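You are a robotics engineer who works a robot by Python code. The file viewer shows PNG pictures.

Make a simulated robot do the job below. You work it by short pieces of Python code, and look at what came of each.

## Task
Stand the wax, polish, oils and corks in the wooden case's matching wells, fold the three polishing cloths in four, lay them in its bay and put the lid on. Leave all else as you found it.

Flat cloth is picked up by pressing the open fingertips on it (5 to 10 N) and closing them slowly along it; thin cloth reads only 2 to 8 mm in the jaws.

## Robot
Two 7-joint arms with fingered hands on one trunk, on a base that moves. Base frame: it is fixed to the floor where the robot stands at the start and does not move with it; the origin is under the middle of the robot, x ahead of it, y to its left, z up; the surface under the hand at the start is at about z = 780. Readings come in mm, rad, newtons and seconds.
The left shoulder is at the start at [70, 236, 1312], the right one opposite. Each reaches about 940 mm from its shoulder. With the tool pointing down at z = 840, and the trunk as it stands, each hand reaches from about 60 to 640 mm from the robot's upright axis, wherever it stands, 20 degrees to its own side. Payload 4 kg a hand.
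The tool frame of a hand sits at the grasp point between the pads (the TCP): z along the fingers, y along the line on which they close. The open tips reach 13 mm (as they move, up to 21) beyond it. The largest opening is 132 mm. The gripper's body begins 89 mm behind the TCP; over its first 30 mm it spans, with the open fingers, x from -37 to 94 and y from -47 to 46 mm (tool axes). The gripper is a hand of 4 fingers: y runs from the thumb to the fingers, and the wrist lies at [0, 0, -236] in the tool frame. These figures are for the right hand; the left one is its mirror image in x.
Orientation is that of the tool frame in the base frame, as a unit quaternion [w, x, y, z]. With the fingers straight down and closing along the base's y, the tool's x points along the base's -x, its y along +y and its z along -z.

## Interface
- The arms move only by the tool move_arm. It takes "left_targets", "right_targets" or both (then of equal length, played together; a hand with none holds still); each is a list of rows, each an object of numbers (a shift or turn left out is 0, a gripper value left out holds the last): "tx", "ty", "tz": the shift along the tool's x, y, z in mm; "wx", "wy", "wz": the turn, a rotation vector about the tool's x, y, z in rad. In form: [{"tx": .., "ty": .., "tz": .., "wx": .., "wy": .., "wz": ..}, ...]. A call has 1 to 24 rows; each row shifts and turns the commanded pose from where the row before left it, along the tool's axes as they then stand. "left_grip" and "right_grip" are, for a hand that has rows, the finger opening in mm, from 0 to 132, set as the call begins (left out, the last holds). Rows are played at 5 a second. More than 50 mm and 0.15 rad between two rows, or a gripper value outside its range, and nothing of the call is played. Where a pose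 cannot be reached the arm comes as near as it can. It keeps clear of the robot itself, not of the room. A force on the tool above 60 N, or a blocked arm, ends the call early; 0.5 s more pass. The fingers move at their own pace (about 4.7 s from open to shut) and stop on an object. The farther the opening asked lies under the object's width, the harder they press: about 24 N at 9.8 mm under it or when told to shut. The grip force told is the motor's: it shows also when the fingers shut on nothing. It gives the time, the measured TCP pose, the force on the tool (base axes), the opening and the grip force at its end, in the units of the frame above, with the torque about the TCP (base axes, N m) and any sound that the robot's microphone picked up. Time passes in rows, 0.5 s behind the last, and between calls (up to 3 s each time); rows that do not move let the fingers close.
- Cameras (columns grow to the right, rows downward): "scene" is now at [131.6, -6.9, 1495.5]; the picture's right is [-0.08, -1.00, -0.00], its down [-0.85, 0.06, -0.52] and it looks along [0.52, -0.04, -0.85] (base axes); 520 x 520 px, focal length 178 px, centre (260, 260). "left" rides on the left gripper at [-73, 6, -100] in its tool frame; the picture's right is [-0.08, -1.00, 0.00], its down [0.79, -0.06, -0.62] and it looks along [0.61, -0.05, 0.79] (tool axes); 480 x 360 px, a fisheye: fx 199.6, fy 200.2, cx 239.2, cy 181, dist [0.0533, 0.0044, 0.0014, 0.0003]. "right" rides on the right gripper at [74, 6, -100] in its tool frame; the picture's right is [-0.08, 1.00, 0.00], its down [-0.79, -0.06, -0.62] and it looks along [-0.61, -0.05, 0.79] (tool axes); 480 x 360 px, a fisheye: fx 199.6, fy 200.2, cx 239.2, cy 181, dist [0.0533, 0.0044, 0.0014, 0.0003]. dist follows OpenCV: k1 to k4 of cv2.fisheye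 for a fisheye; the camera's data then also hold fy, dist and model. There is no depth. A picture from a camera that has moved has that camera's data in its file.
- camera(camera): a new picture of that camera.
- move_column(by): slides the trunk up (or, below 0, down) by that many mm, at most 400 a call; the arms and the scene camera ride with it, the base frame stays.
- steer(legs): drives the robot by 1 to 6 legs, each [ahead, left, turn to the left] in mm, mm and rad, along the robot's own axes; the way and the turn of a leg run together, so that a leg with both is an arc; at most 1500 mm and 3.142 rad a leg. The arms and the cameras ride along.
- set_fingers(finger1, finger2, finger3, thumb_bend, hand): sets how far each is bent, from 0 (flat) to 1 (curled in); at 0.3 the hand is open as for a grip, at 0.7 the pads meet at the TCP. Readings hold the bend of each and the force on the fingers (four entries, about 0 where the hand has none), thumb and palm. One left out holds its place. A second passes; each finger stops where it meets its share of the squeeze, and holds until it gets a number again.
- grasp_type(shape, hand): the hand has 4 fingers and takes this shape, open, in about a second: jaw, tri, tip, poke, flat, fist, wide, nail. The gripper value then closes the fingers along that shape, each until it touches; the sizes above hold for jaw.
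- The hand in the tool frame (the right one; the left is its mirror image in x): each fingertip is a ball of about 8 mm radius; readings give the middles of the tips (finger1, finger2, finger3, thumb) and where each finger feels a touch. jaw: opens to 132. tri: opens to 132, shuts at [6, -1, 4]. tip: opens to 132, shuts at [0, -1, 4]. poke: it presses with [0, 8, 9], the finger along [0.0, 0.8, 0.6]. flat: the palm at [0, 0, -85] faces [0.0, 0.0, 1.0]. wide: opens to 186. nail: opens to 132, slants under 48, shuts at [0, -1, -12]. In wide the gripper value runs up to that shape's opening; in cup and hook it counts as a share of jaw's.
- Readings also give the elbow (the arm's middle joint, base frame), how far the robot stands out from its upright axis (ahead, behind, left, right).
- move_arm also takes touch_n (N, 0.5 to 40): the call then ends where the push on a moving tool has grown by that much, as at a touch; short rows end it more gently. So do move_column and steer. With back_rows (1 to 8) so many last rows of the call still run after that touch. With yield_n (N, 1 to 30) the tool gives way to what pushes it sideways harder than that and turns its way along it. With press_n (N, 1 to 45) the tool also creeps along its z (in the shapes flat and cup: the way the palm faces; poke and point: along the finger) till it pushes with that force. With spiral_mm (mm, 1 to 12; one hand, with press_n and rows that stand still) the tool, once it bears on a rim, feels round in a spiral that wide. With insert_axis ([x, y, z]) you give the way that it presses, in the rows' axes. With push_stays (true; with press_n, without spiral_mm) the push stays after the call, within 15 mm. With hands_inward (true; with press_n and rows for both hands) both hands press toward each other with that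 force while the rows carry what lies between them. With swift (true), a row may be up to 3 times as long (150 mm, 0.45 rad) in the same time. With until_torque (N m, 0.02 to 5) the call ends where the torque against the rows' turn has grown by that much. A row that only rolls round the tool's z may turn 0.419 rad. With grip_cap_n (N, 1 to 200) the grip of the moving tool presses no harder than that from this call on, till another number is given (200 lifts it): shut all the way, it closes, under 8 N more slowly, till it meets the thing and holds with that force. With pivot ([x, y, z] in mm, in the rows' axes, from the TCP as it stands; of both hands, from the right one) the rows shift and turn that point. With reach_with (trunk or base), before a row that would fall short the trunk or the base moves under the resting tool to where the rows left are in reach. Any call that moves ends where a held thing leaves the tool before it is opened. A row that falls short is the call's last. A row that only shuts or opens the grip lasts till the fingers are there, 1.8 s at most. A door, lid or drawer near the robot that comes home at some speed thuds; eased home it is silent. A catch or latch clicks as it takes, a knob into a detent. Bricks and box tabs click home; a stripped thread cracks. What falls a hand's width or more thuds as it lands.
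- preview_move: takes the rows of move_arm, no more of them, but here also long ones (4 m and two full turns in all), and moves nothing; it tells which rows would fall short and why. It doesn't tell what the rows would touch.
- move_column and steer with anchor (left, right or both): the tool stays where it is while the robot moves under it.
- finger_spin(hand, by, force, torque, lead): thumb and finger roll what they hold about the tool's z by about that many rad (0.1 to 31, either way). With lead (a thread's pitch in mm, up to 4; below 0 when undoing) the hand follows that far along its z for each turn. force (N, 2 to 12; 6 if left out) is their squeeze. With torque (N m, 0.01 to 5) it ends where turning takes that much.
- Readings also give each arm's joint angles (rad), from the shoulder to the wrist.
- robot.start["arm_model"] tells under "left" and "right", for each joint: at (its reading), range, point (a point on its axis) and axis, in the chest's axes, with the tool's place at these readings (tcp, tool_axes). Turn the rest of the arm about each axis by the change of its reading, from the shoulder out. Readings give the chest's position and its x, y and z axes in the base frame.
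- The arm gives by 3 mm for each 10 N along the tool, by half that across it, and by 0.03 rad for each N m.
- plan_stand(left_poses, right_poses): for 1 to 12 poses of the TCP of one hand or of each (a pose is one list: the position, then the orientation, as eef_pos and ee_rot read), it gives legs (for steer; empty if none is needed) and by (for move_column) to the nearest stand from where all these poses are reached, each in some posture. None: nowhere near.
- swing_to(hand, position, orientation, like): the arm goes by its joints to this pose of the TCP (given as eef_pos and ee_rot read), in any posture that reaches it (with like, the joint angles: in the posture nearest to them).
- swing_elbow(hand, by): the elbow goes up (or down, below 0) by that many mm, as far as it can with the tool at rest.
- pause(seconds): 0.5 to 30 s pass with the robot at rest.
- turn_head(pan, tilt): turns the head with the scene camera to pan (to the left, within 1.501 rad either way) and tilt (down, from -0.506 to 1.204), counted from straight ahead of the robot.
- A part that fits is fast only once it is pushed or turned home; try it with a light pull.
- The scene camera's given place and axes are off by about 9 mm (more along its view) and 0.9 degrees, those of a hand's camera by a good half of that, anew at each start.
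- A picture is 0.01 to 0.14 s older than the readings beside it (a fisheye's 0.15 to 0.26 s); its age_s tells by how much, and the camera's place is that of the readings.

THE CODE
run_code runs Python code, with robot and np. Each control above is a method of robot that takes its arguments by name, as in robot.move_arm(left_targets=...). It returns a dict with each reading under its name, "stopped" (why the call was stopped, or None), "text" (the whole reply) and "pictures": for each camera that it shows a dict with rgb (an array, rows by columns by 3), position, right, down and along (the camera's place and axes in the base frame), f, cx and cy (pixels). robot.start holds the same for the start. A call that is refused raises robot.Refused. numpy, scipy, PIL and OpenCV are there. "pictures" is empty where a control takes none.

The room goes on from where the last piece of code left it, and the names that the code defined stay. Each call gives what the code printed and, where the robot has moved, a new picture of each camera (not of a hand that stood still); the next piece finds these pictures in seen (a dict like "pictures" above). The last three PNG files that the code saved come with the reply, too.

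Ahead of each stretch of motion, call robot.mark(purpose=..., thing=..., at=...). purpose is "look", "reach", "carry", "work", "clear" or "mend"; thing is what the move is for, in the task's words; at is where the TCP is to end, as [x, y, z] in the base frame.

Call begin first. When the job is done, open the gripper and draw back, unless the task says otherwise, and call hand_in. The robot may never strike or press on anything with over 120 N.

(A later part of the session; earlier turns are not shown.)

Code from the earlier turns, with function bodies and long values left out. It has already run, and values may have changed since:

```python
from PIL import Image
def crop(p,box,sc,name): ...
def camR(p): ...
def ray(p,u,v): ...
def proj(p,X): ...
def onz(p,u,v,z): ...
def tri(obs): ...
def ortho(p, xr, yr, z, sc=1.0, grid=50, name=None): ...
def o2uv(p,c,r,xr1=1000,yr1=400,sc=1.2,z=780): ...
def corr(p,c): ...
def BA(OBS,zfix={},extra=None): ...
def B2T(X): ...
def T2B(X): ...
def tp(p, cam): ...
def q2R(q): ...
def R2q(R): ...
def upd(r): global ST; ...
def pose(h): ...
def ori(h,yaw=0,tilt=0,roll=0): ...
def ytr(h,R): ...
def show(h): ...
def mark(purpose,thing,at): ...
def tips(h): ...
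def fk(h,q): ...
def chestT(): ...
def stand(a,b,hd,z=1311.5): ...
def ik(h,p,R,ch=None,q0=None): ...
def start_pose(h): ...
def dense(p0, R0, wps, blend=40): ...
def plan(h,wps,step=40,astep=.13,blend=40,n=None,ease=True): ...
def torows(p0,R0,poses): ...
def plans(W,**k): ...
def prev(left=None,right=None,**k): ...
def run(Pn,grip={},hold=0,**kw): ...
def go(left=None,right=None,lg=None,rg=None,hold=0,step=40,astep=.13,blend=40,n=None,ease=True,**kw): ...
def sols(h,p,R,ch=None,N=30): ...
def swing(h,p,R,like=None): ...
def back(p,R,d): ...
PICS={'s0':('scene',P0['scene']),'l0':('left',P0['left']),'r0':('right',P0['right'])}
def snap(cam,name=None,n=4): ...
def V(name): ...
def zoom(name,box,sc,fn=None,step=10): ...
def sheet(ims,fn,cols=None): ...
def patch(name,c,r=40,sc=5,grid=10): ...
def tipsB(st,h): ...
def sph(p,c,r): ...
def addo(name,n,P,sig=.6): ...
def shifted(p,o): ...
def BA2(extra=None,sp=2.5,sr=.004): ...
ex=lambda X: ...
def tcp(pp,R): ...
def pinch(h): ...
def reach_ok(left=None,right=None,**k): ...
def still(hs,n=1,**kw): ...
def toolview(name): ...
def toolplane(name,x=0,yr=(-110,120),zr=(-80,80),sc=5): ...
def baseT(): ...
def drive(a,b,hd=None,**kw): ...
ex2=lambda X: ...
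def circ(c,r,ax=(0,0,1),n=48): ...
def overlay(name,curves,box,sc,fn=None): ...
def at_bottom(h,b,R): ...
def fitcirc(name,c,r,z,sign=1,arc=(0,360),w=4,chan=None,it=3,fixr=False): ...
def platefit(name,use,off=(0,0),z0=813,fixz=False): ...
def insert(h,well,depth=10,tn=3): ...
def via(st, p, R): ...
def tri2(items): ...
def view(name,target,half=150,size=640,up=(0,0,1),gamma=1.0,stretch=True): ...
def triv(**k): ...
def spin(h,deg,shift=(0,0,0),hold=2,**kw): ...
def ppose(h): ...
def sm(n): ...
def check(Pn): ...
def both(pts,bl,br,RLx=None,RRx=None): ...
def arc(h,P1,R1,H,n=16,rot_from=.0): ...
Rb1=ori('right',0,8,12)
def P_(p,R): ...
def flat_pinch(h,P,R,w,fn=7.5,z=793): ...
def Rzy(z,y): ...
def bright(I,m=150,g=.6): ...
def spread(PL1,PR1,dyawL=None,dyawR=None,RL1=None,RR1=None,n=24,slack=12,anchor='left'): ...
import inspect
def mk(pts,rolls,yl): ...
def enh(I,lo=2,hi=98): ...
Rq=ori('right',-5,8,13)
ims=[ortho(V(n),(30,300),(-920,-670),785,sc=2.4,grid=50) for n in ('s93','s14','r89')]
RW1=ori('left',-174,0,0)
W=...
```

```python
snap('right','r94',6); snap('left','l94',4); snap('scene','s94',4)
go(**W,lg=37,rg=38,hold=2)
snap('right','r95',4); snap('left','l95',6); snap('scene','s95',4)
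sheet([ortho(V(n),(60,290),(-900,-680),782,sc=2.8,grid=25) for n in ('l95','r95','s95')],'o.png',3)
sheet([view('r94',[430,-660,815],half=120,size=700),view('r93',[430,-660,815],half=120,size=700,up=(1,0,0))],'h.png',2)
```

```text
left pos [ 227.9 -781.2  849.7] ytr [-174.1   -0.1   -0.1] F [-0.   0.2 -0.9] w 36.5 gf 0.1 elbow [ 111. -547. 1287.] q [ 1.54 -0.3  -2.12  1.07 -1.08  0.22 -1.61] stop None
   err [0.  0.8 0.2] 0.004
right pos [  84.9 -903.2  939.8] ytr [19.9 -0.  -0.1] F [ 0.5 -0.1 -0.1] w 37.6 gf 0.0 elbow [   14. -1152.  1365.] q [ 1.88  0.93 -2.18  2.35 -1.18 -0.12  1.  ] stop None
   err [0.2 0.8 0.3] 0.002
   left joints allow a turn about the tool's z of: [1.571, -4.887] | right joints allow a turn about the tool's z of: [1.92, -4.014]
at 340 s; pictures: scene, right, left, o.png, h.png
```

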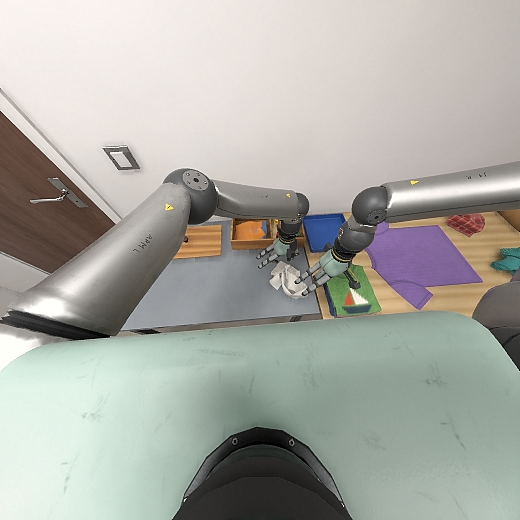

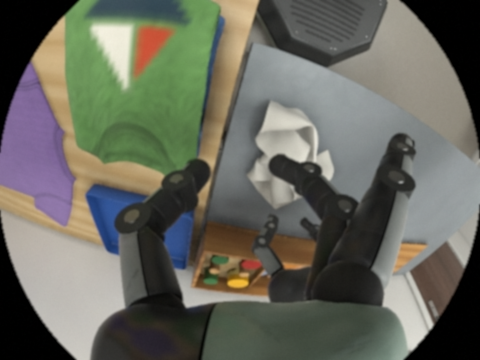

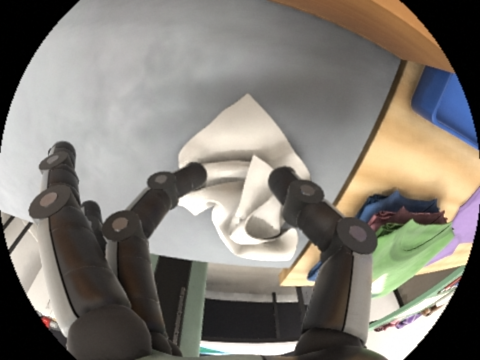

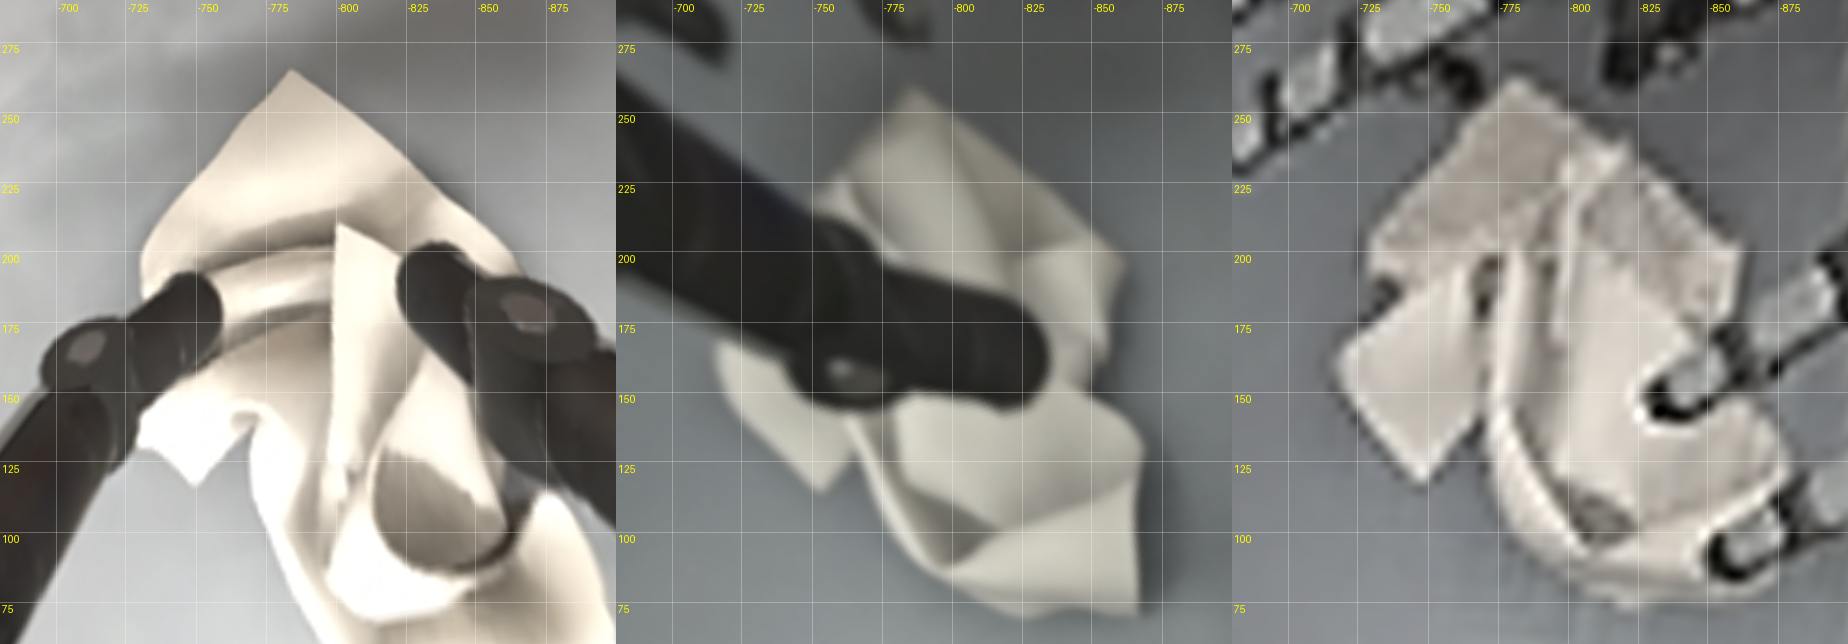

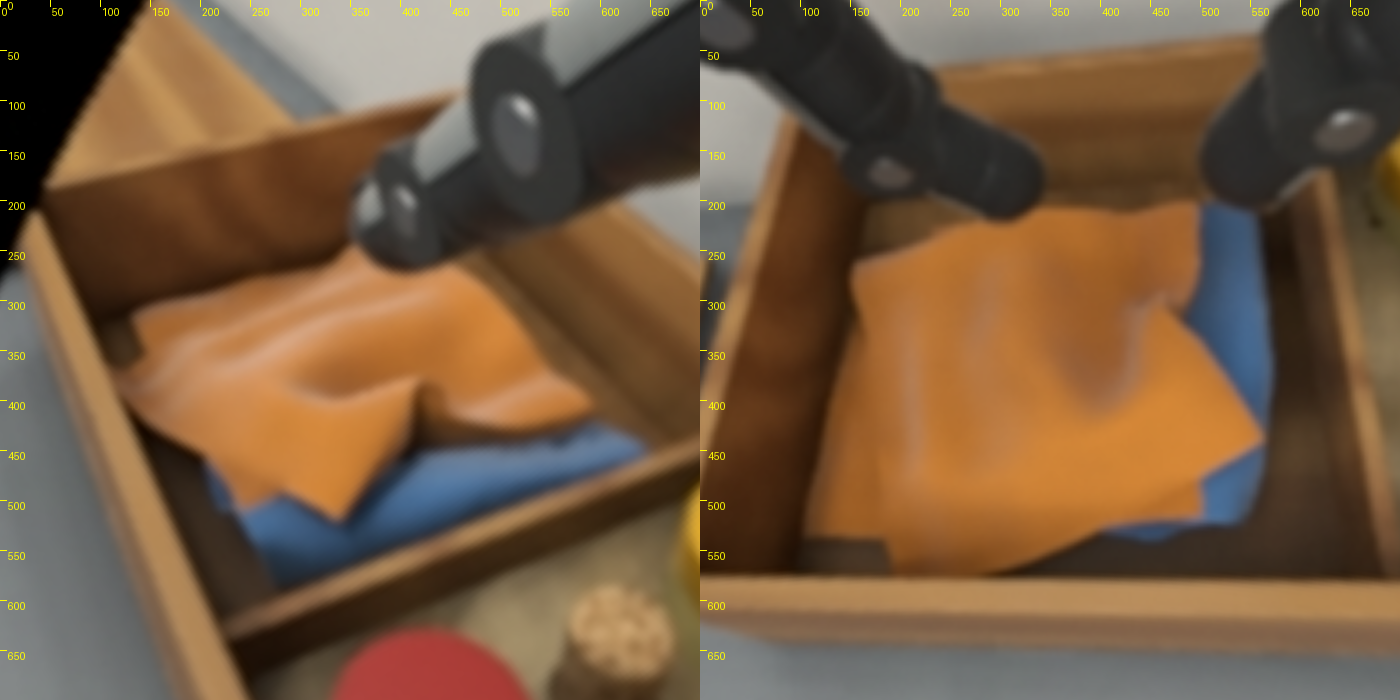

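```python
print('orange',triv(r94=(340,520),r93=(562,440))[0],triv(r94=(418,380),r93=(468,305))[0],triv(r94=(597,405),r93=(498,205))[0],triv(r94=(132,315),r93=(103,535))[0])
T=[200,-795,800]
sheet([view('l95',T,half=100,up=(1,0,0)),view('r95',T,half=100,up=(1,0,0)),view('s95',T,half=100,up=(1,0,0)),view('r89',T,half=100),view('r18',T,half=100,up=(1,0,0)),view('s94',T,half=100,up=(1,0,0))],'h.png',3)
```

```text
orange [ 392.792 -725.662  815.948] [ 432.749 -700.401  832.872] [ 492.556 -716.15   808.599] [ 378.545 -563.812  781.633]
at 340 s; pictures: h.png
```

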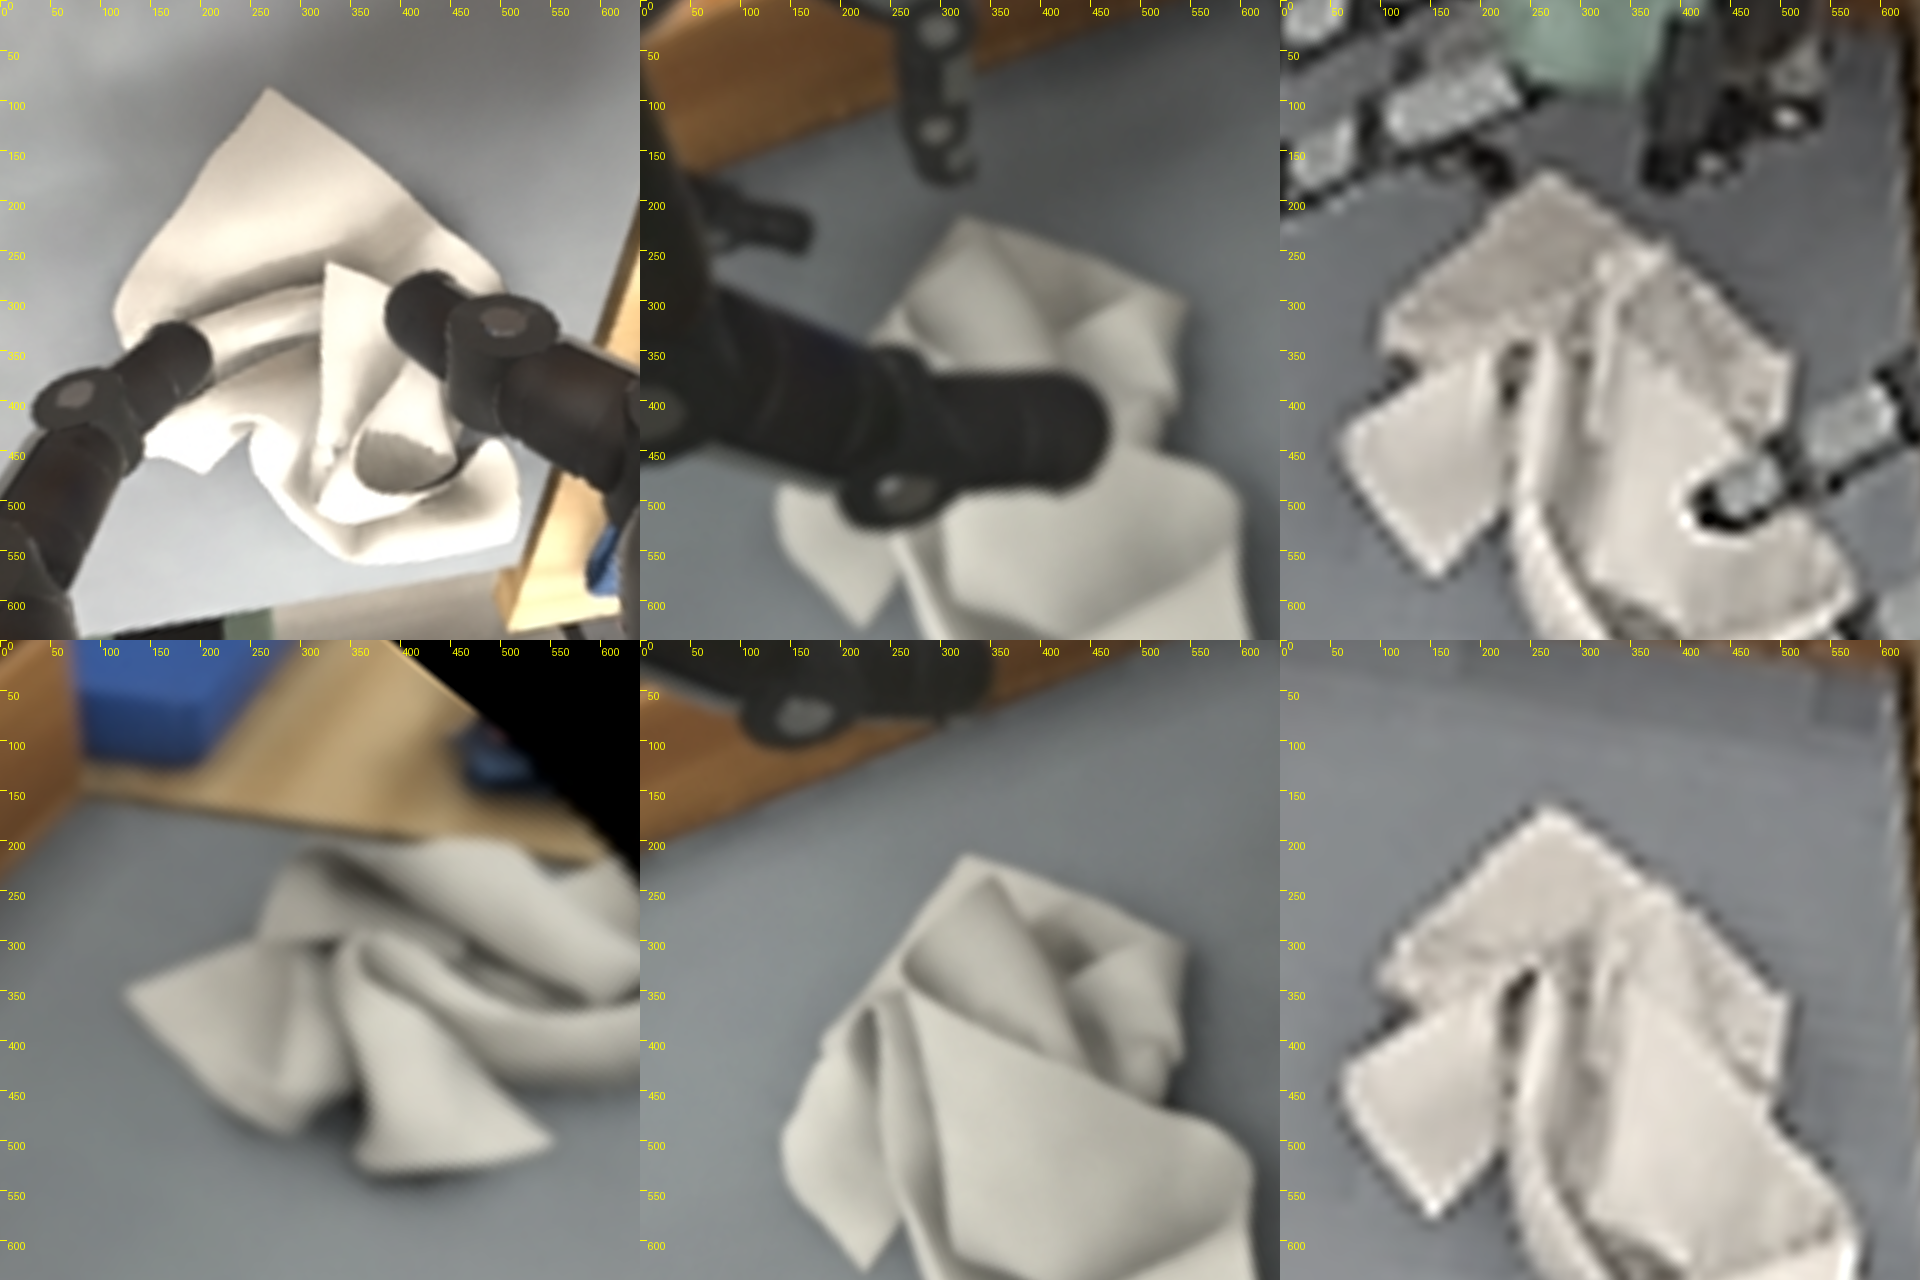

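```python
print('W1',triv(l95=(268,88),r95=(323,215),r89=(122,355),s95=(270,172)))
print('W2',triv(l95=(204,472),r95=(221,628),r89=(553,500),s95=(155,578)))
print('W3 tip',triv(l95=(328,262),r89=(258,298),s95=(322,258)))
print('W3 up',triv(r18=(350,237),r89=(310,212),s95=(385,245)))
print('W2 crest L',triv(l95=(143,455),r89=(362,528),s95=(60,440)))
print('apex',triv(r18=(228,365),r89=(362,300),s95=(243,345)))
```

```text
W1 (array([ 263.83 , -783.991,  779.023]), [array([-0.3,  2.8]), array([-2.8, -3.5]), array([-0.4,  5.9]), array([5.4, 0.4])])
W2 (array([ 116.953, -749.86 ,  781.243]), [array([ 0.1, -0.5]), array([-5.5, -6.4]), array([2.8, 5.8]), array([6.3, 3. ])])
W3 tip (array([ 221.138, -796.296,  802.659]), [array([-2. ,  2.2]), array([-1. ,  2.3]), array([ 3.6, -1.3])])
W3 up (array([ 211.403, -814.42 ,  824.422]), [array([-11.4,  -5.8]), array([-7.1,  5.2]), array([11.9, 12.1])])
W2 crest L (array([ 156.383, -721.491,  793.751]), [array([-34.9, -20.9]), array([ 35.2, -19.2]), array([17.3, -2.4])])
apex (array([ 180.022, -771.973,  821.093]), [array([-10.8,  -0.8]), array([ 1.4, 12.1]), array([14.8, -3. ])])
at 340 s; pictures: none, as the robot has not moved
```

```python
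mark('reach','white cloth',[231,-787,795])
go(left=[P_([231,-787.5,812],RW1),P_([231,-787.5,794],RW1)],step=22)
still(['left'],5,press_n=8); print(tips('left')[[1,3]])
r=still(['left'],7,grip={'left':0},press_n=8,grip_cap_n=15); print(r['left_fingertips'])
snap('left','l96')
view('l96',[225,-787,792],half=70,up=(1,0,0),size=700).save('o.png')
```

```text
left pos [ 230.4 -785.7  798.4] ytr [-174.1   -0.1   -0.1] F [ 0.2  0.2 -0.7] w 36.5 gf 0.0 elbow [  97. -564. 1242.] q [ 1.4  -0.36 -2.15  0.87 -1.06  0.19 -1.71] stop None
   err [-0.5  0.8 -0.1] 0.004
   left joints allow a turn about the tool's z of: [1.396, -5.411]
left pos [ 230.8 -786.1  796.2] ytr [-174.1   -0.2    0. ] F [-0.7  0.2  8.5] w 37.4 gf 0.1 elbow [  97. -565. 1240.] q [ 1.4  -0.36 -2.16  0.87 -1.05  0.19 -1.71] stop None
   err [-0.1  0.4 -2.3] 0.005
   left joints allow a turn about the tool's z of: [1.396, -5.411]
[[ 227.681 -760.346  790.776]
 [ 233.851 -813.592  793.824]]
left pos [ 231.1 -786.2  796.5] ytr [-174.1   -0.2    0. ] F [-0.1 -0.3  6.6] w 0.0 gf 15.2 elbow [  97. -565. 1240.] q [ 1.4  -0.36 -2.16  0.86 -1.05  0.2  -1.71] stop None
   err [ 0.3 -0.2  0.3] 0.0
   left joints allow a turn about the tool's z of: [1.396, -5.411]
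[[-23.0, 80.8, 2.9], [0.5, 5.1, 5.4], [23.0, 84.8, 0.9], [-0.1, -10.8, 3.2]]
at 346 s; pictures: scene, left, o.png
```

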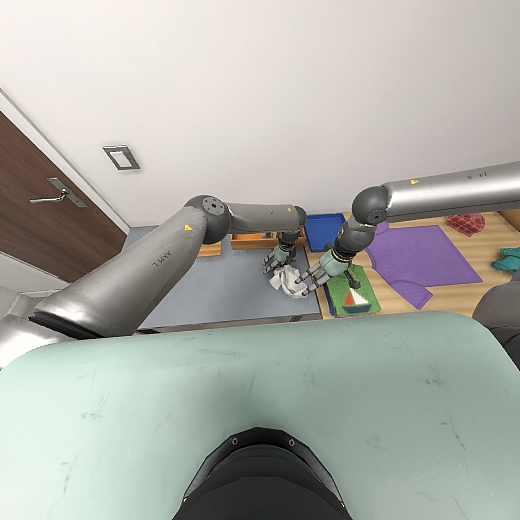

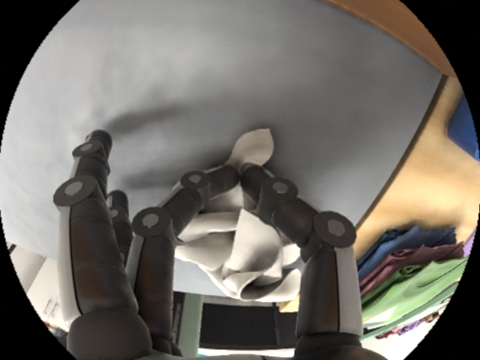

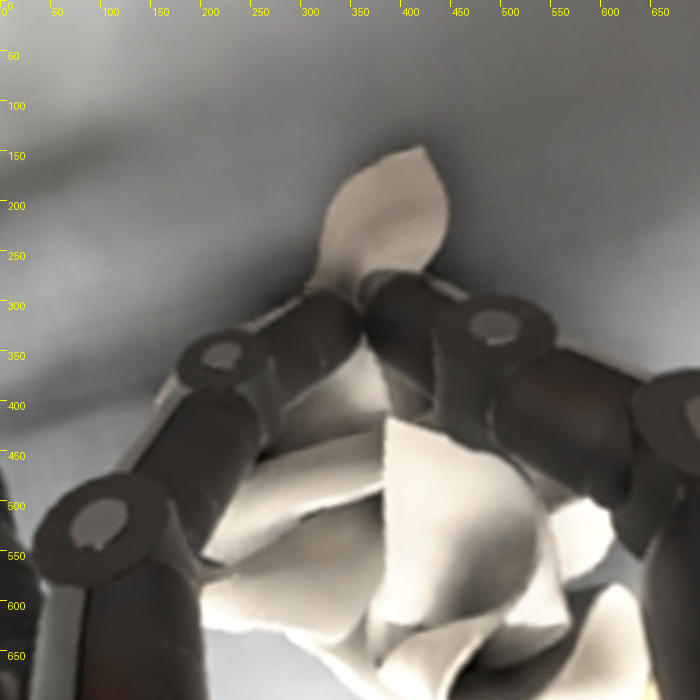

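```python
mark('carry','white cloth',[235,-770,825])
r=go(left=[P_([232,-785,806],RW1),P_([236,-768,822],ori('left',-168,0))],step=12,hold=2); print(r['left_fingertips'])
snap('left','l97')
view('l97',[225,-775,812],half=80,up=(1,0,0),size=700).save('o.png')
```

```text
left pos [ 235.  -766.8  823. ] ytr [-168.1    0.4   -0.3] F [-0.3  0.2 -0.8] w 0.0 gf 15.3 elbow [ 111. -536. 1251.] q [ 1.43 -0.27 -2.03  0.97 -1.15  0.12 -1.65] stop None
   err [-0.8  0.2 -3.5] 0.009
   left joints allow a turn about the tool's z of: [1.745, -4.887]
[[-22.8, 76.3, 3.5], [0.5, 5.1, 5.4], [23.0, 84.8, 0.9], [-0.1, -10.8, 3.2]]
at 348 s; pictures: scene, left, o.png
```

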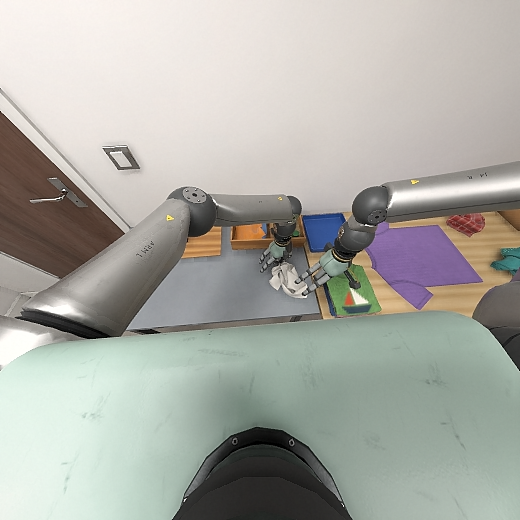

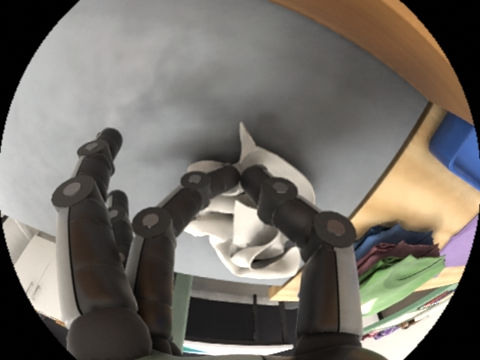

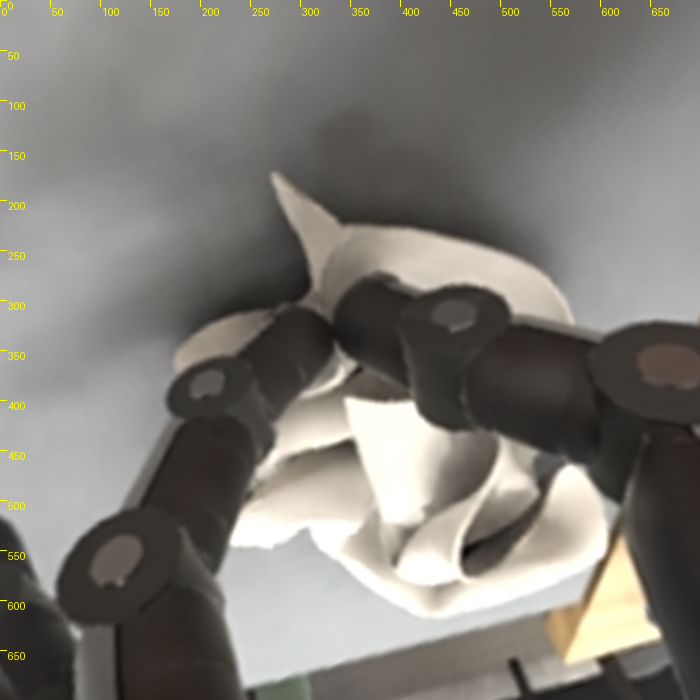

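```python
W=dict(left=[P_([244,-710,838],ori('left',-155,0)),P_([248,-635,842],ori('left',-135,0))],
       right=[P_([95,-860,915],ori('right',12,0)),P_([120,-790,880],ori('right',3,0))])
if reach_ok(**W):
    mark('reach','white cloth',[150,-749,795])
    r=go(**W,hold=2,step=24); print(r['left_fingertips'])
    snap('right','r98',4); snap('left','l98',4); snap('scene','s98',4)
    sheet([ortho(V(n),(60,300),(-880,-600),783,sc=2.3,grid=25) for n in ('l98','r98','s98')],'o.png',3)
```

```text
left pos [ 245.9 -633.8  843. ] ytr [-134.7    0.1   -0.2] F [ 0.2 -0.2 -0.9] w 0.0 gf 15.7 elbow [ 132. -393. 1257.] q [ 1.44  0.15 -1.88  1.37 -1.22 -0.06 -1.13] stop None
   err [-1.4  0.5 -3.5] 0.006
right pos [ 119.9 -787.6  884.7] ytr [ 3.1 -0.  -0.1] F [ 0.1 -0.3 -0.1] w 37.6 gf 0.0 elbow [  105. -1037.  1328.] q [ 1.67  0.52 -2.1   2.1  -1.12 -0.16  1.47] stop None
   err [-0.1  1.4  0.2] 0.002
   left joints allow a turn about the tool's z of: [2.269, -4.189] | right joints allow a turn about the tool's z of: [1.571, -4.538]
[[-22.8, 76.3, 3.5], [0.5, 5.1, 5.4], [23.0, 84.8, 0.9], [-0.1, -10.8, 3.2]]
at 350 s; pictures: scene, right, left, o.png
```

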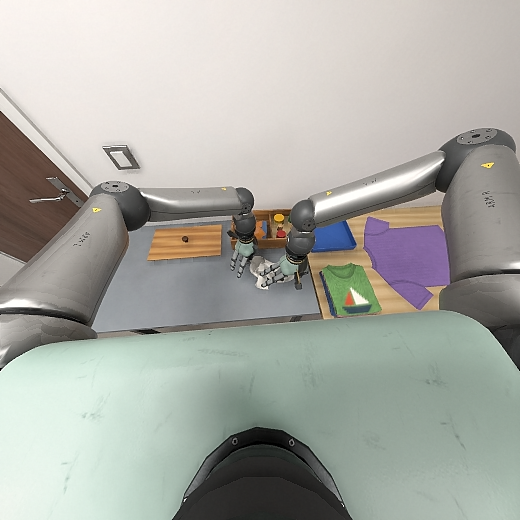

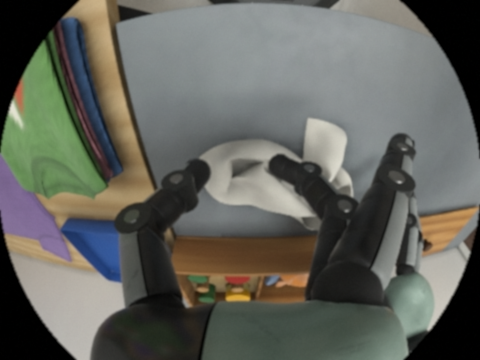

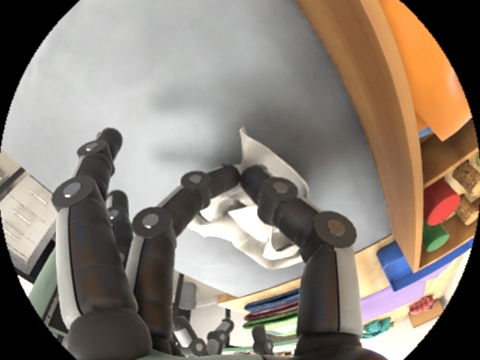

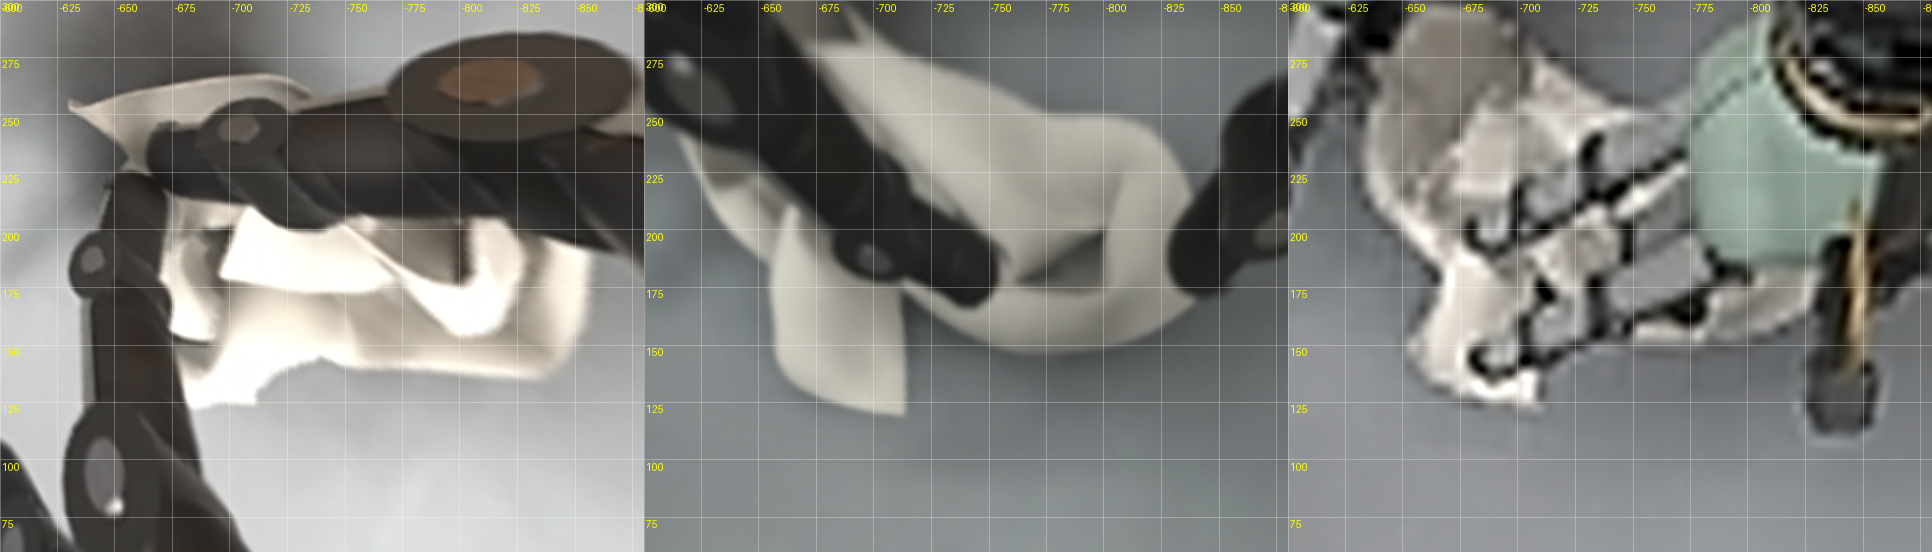

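```python
RLs=ori('left',-90,0); RRs=ori('right',90,0)
Ra=ori('right',90,50)
W=dict(left=[P_([240,-600,930],ori('left',-125,0)),P_([235,-565,1040],ori('left',-105,0)),P_([235,-555,1135],RLs)],
       right=[P_([150,-820,925],ori('right',35,12)),P_([205,-815,955],ori('right',70,35)),P_([230,-770,955],Ra)])
if reach_ok(**W):
    mark('carry','white cloth',[235,-555,1139])
    r=go(**W,hold=5,step=28,rg=45); print(r['left_fingertips'])
    snap('right','r99',4); snap('left','l99',4); snap('scene','s99',4)
    T=[235,-570,960]
    sheet([view('r99',T,half=200),view('l99',T,half=130,up=(1,0,0)),view('s99',T,half=200)],'o.png',3)
```

```text
left pos [ 234.5 -554.6 1136.7] ytr [-90.1  -0.   -0.2] F [-0.  -0.1 -1.1] w 0.0 gf 15.4 elbow [  62. -318. 1502.] q [ 2.22  0.37 -2.03  1.78 -1.24  0.55 -0.22] stop None
   err [ 0.5  0.4 -2.8] 0.003
right pos [ 228.8 -771.9  958.2] ytr [90.2 49.9 -0.2] F [-0.1 -0.4  0.5] w 44.1 gf 0.2 elbow [   14. -1157.  1312.] q [ 1.65  0.96 -2.14  1.81 -0.37  0.48 -0.6 ] stop None
   err [-0.2  1.6  0.3] 0.002
   left joints allow a turn about the tool's z of: [2.967, -3.142] | right joints allow a turn about the tool's z of: [3.84, -2.443]
[[-22.8, 76.3, 3.5], [0.5, 5.1, 5.4], [23.0, 84.8, 0.9], [-0.1, -10.8, 3.2]]
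at 355 s; pictures: scene, right, left, o.png
```

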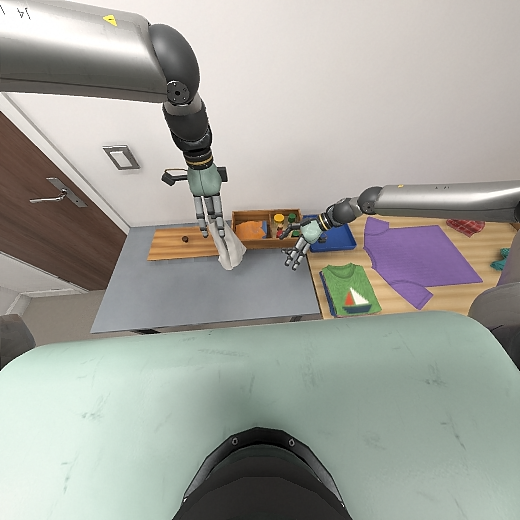

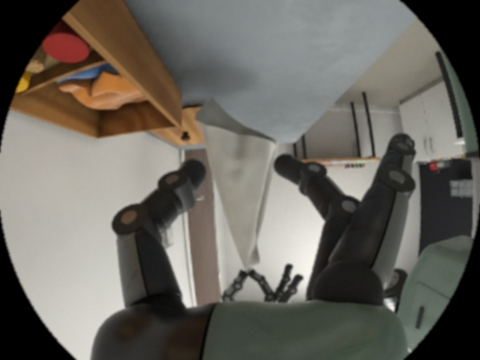

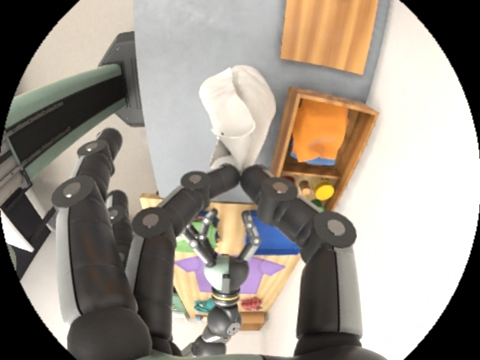

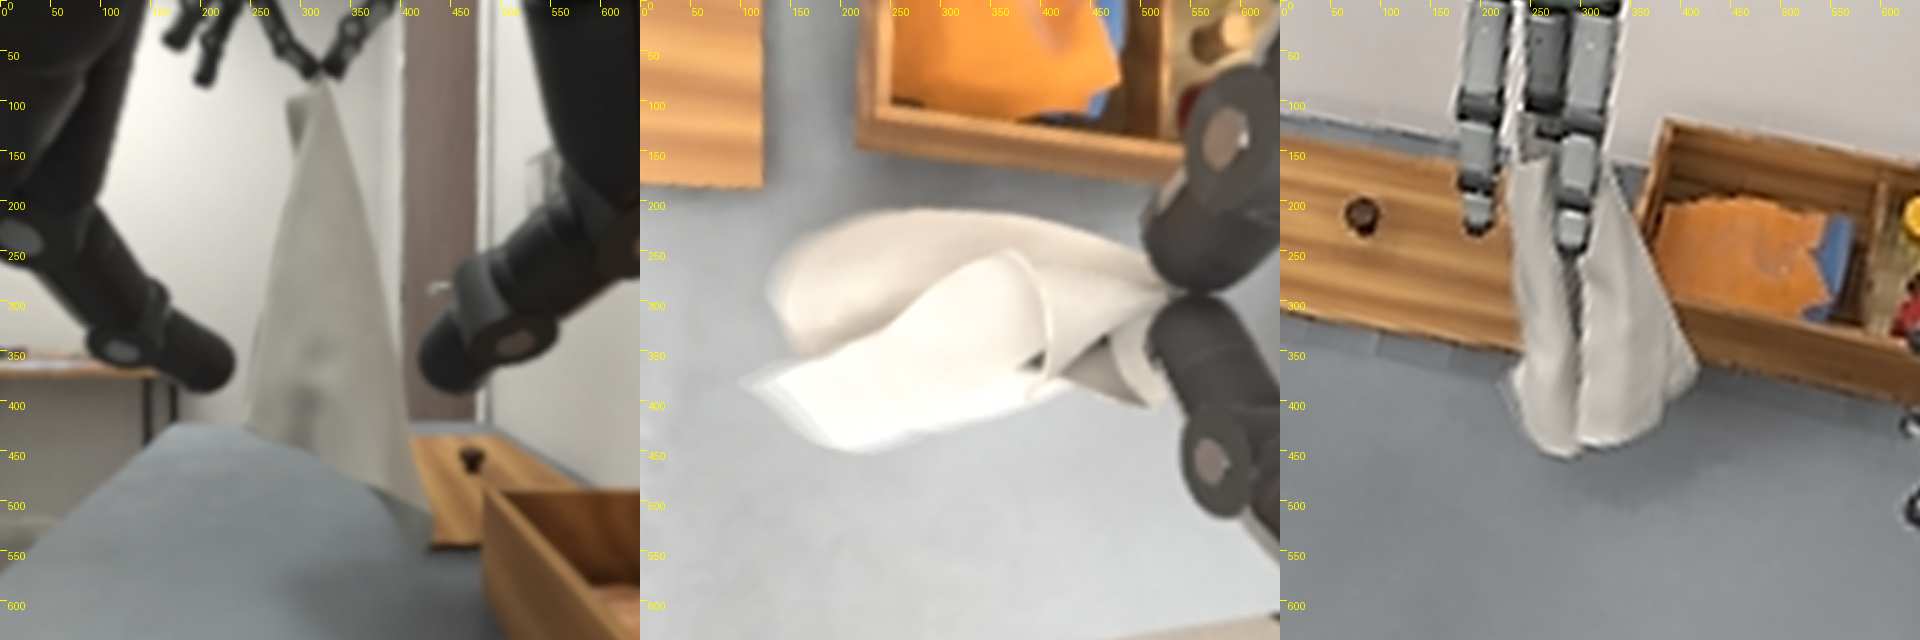

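```python
snap('right','r99',4); snap('left','l99',4); snap('scene','s99',6)
T=[215,-570,930]
def st(I,lo=1,hi=99.5):
    A=np.asarray(I).astype(float); l,h_=np.percentile(A,[lo,hi]); return Image.fromarray((np.clip((A-l)/(h_-l),0,1)**1.6*255).astype(np.uint8))
sheet([st(view('r99',T,half=140)),st(view('l99',T,half=110,up=(1,0,0)),20),st(view('s99',T,half=140))],'o.png',3)
```

```text
at 358 s; pictures: o.png
```

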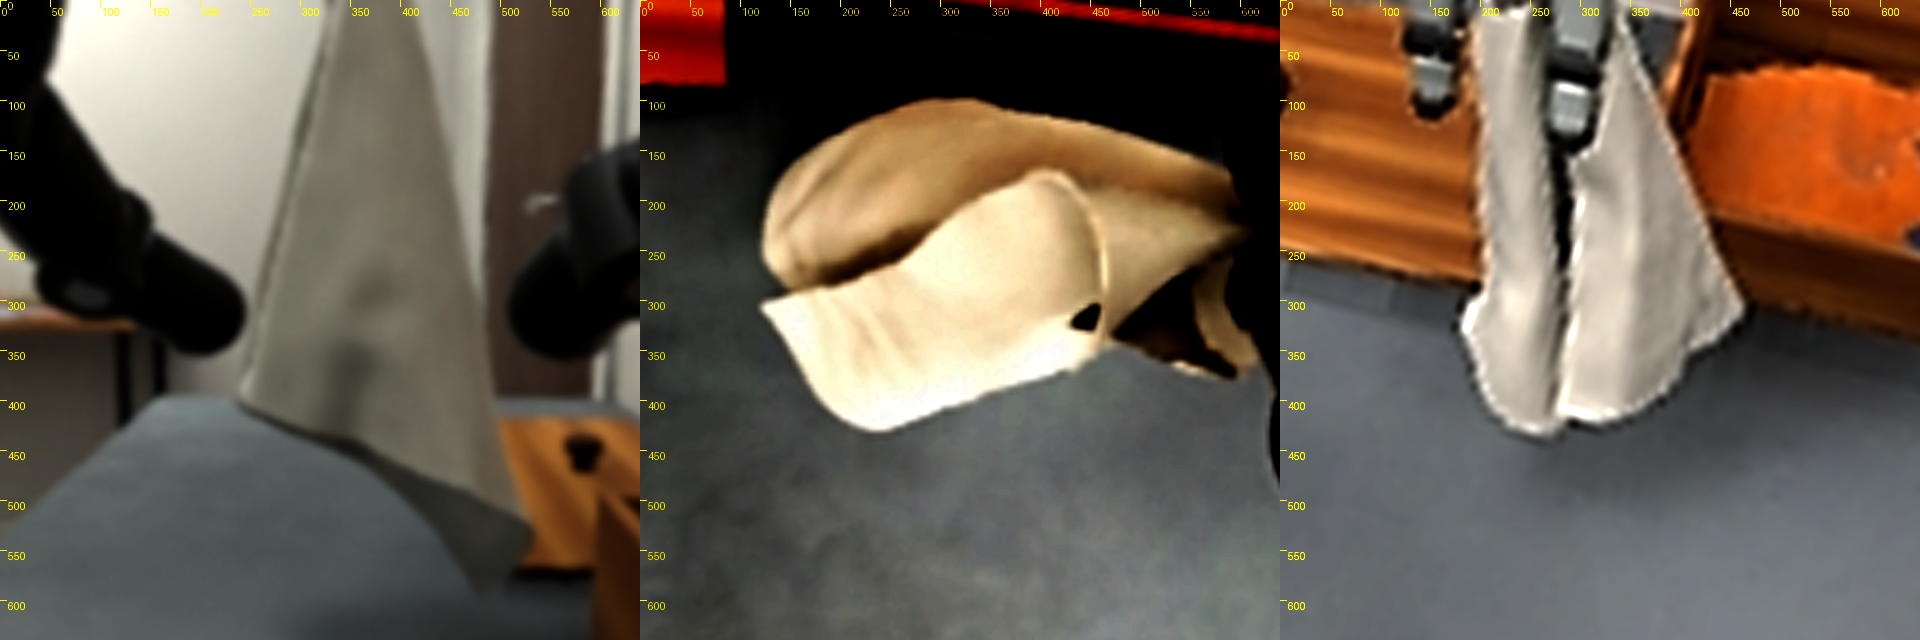

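```python
print('W2 s-r',triv(s99=(277,412),r99=(243,400)))
print('W2 s-l',triv(s99=(277,412),l99=(472,335)))
print('edge',triv(s99=(330,420),r99=(240,403)))
print('edge2',triv(s99=(405,355),r99=(345,440),l99=(592,377)))
print('edge3',triv(s99=(462,312),r99=(500,505)))
print('W4',triv(s99=(183,325),l99=(122,305)))
print(ppose('left')[0])
```

```text
W2 s-r (array([ 182.227, -558.066,  893.452]), [array([0.2, 7.9]), array([ 6.5, -4.2])])
W2 s-l (array([ 185.879, -589.011,  948.058]), [array([ 71.5, -50.9]), array([-81.8,  74.4])])
edge (array([ 183.09 , -582.109,  896.767]), [array([0.2, 5.2]), array([ 4.6, -2.9])])
edge2 (array([ 209.6  , -642.901,  920.839]), [array([75.5, 18.6]), array([-47.1, -69.8]), array([-92.8, -46.7])])
edge3 (array([ 280.928, -626.345,  865.846]), [array([ 1. , -6.2]), array([-6.9,  4.5])])
W4 (array([ 219.349, -504.931,  897.686]), [array([ 1.7, -0.4]), array([-2.1,  1. ])])
[ 235. -555. 1135.]
at 358 s; pictures: none, as the robot has not moved
```

```python
mark('work','white cloth',[235,-555,1139])
spin('left',115,hold=6)
snap('right','r100',2); snap('left','l100',2); snap('scene','s100',2)
```

```text
left pos [ 234.1 -555.  1136.5] ytr [24.8 -0.3  0.2] F [ 0.   0.3 -0.6] w 0.0 gf 15.2 elbow [  63. -319. 1502.] q [ 2.22  0.37 -2.03  1.78 -1.25  0.55  1.79] stop None
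   err [ 0.1  0.  -3. ] 0.007
   left joints allow a turn about the tool's z of: [5.061, -1.222]
at 361 s; pictures: scene, left
```

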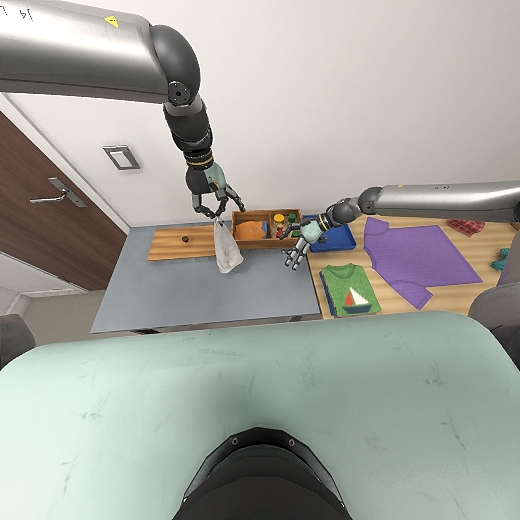

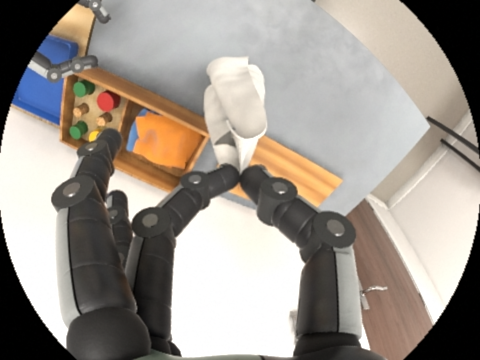

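```python
snap('right','r100',5); snap('left','l100',4); snap('scene','s100',6)
T=[235,-590,930]
sheet([st(view('r100',T,half=140)),st(view('l100',T,half=110,up=(1,0,0)),20),st(view('s100',T,half=140))],'o.png',3)
```

```text
at 363 s; pictures: o.png
```

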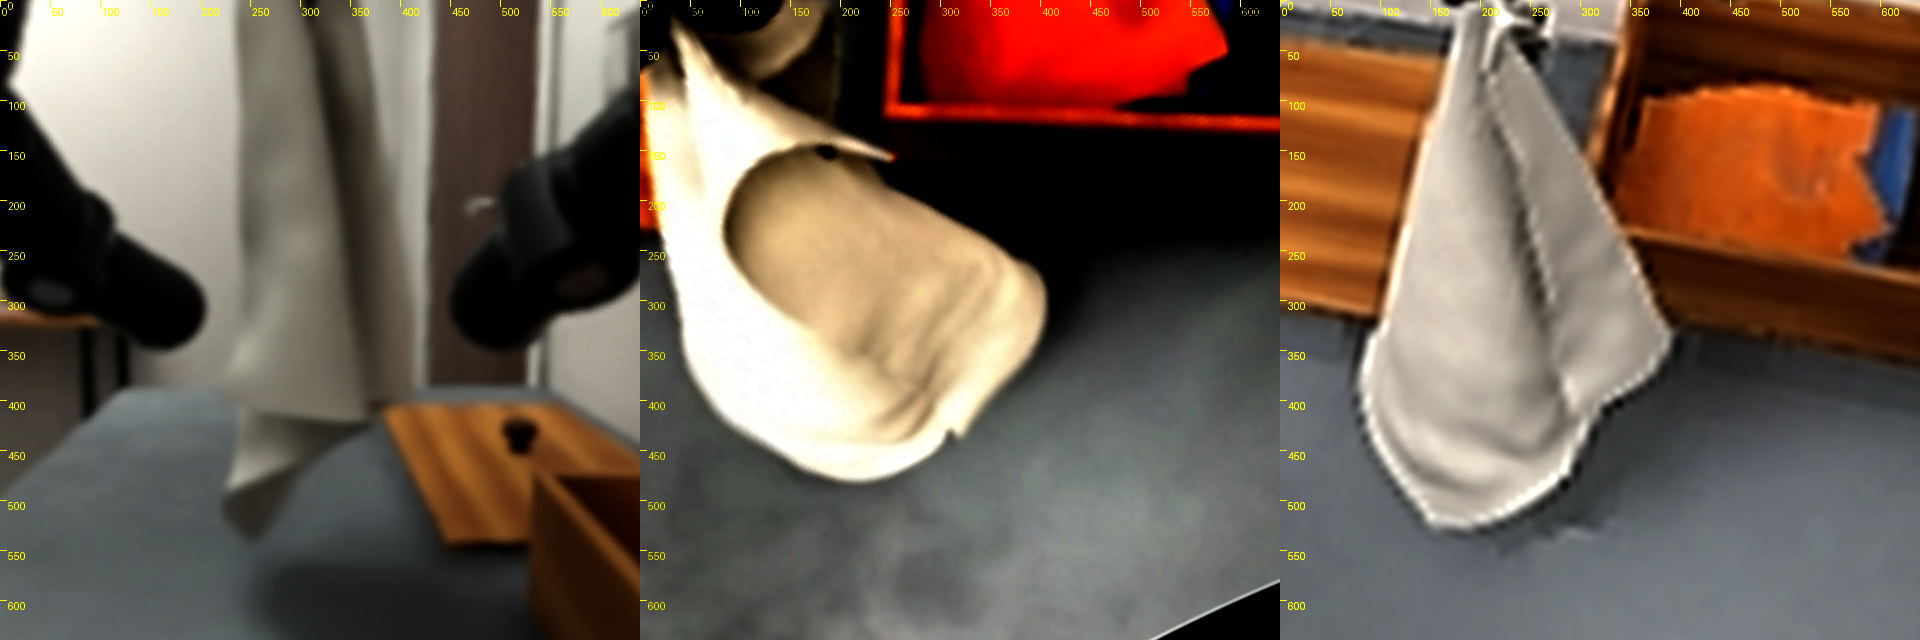

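```python
def st2(I,l,h_):
    A=np.asarray(I).astype(float).mean(2); return Image.fromarray((np.clip((A-l)/(h_-l),0,1)*255).astype(np.uint8)).convert('RGB')
snap('right','r100',10)
T=[255,-600,930]
a=view('r100',T,half=80,size=800); b=view('l100',[255,-600,960],half=70,up=(1,0,0),size=800)
sheet([st2(a,70,170),b],'o.png',2)
```

```text
at 366 s; pictures: o.png
```

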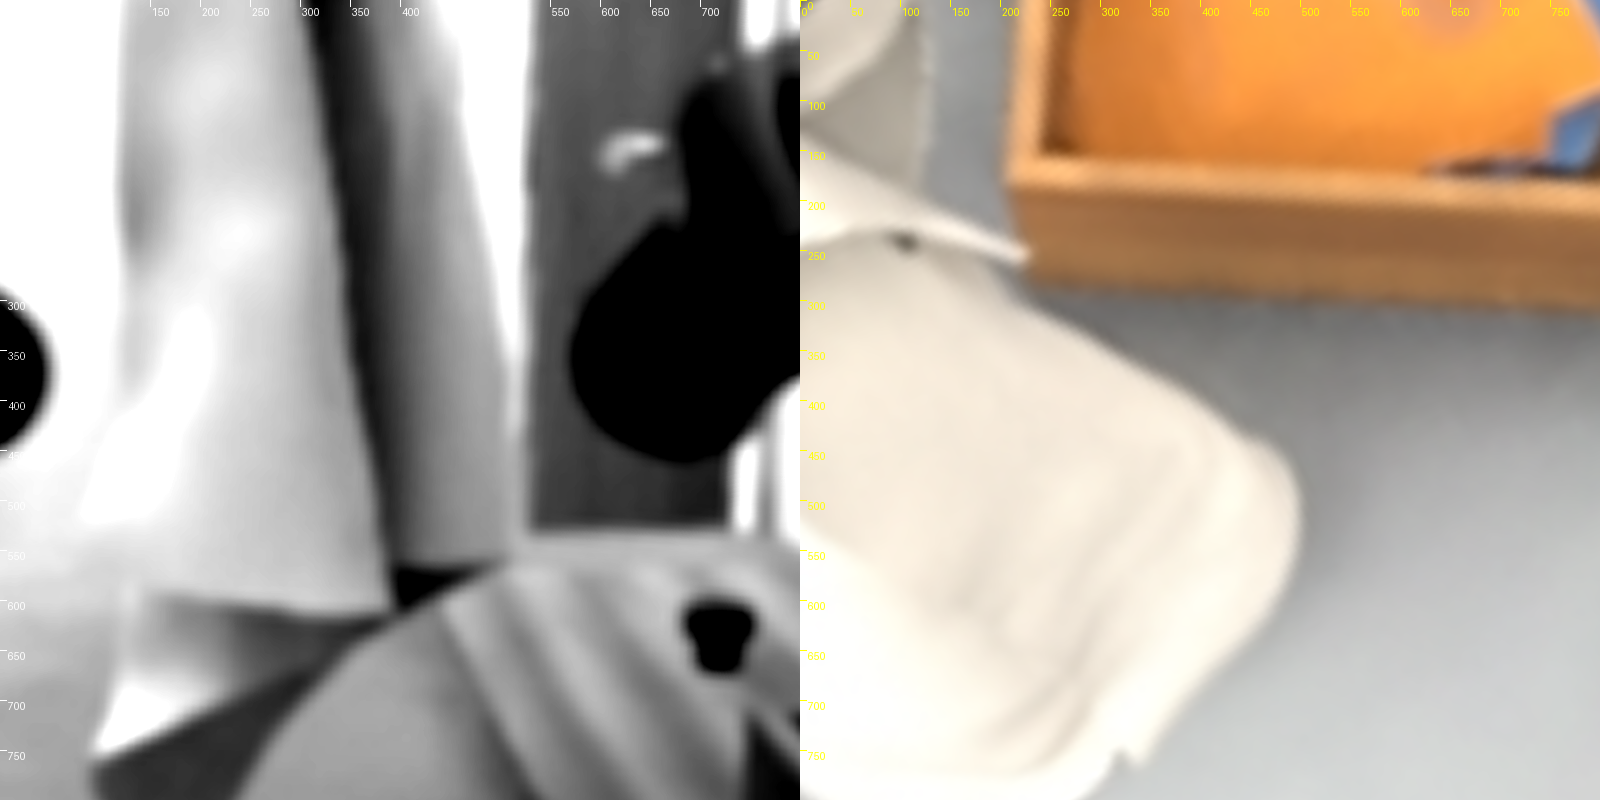

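```python
c=view('s100',[215,-585,900],half=70,size=800)
print('W4',triv(r100=(80,515),l100=(342,768)))
print('W4 panel far end',triv(r100=(388,612),l100=(440,435)))
print('mid bottom',triv(r100=(250,606),l100=(500,520)))
d=view('l100',[210,-585,905],half=45,up=(1,0,0),size=800)
sheet([st2(c,120,235),st2(d,215,255)],'o.png',2)
```

```text
W4 (array([ 193.353, -591.06 ,  906.409]), [array([14.5, -1.7]), array([ 1.7, 15.2])])
W4 panel far end (array([ 259.65 , -611.059,  891.889]), [array([ 41.2, -12.6]), array([-0.9, 39. ])])
mid bottom (array([ 236.15 , -623.93 ,  897.636]), [array([ 61.9, -16.3]), array([ 3.1, 56.6])])
at 366 s; pictures: o.png
```

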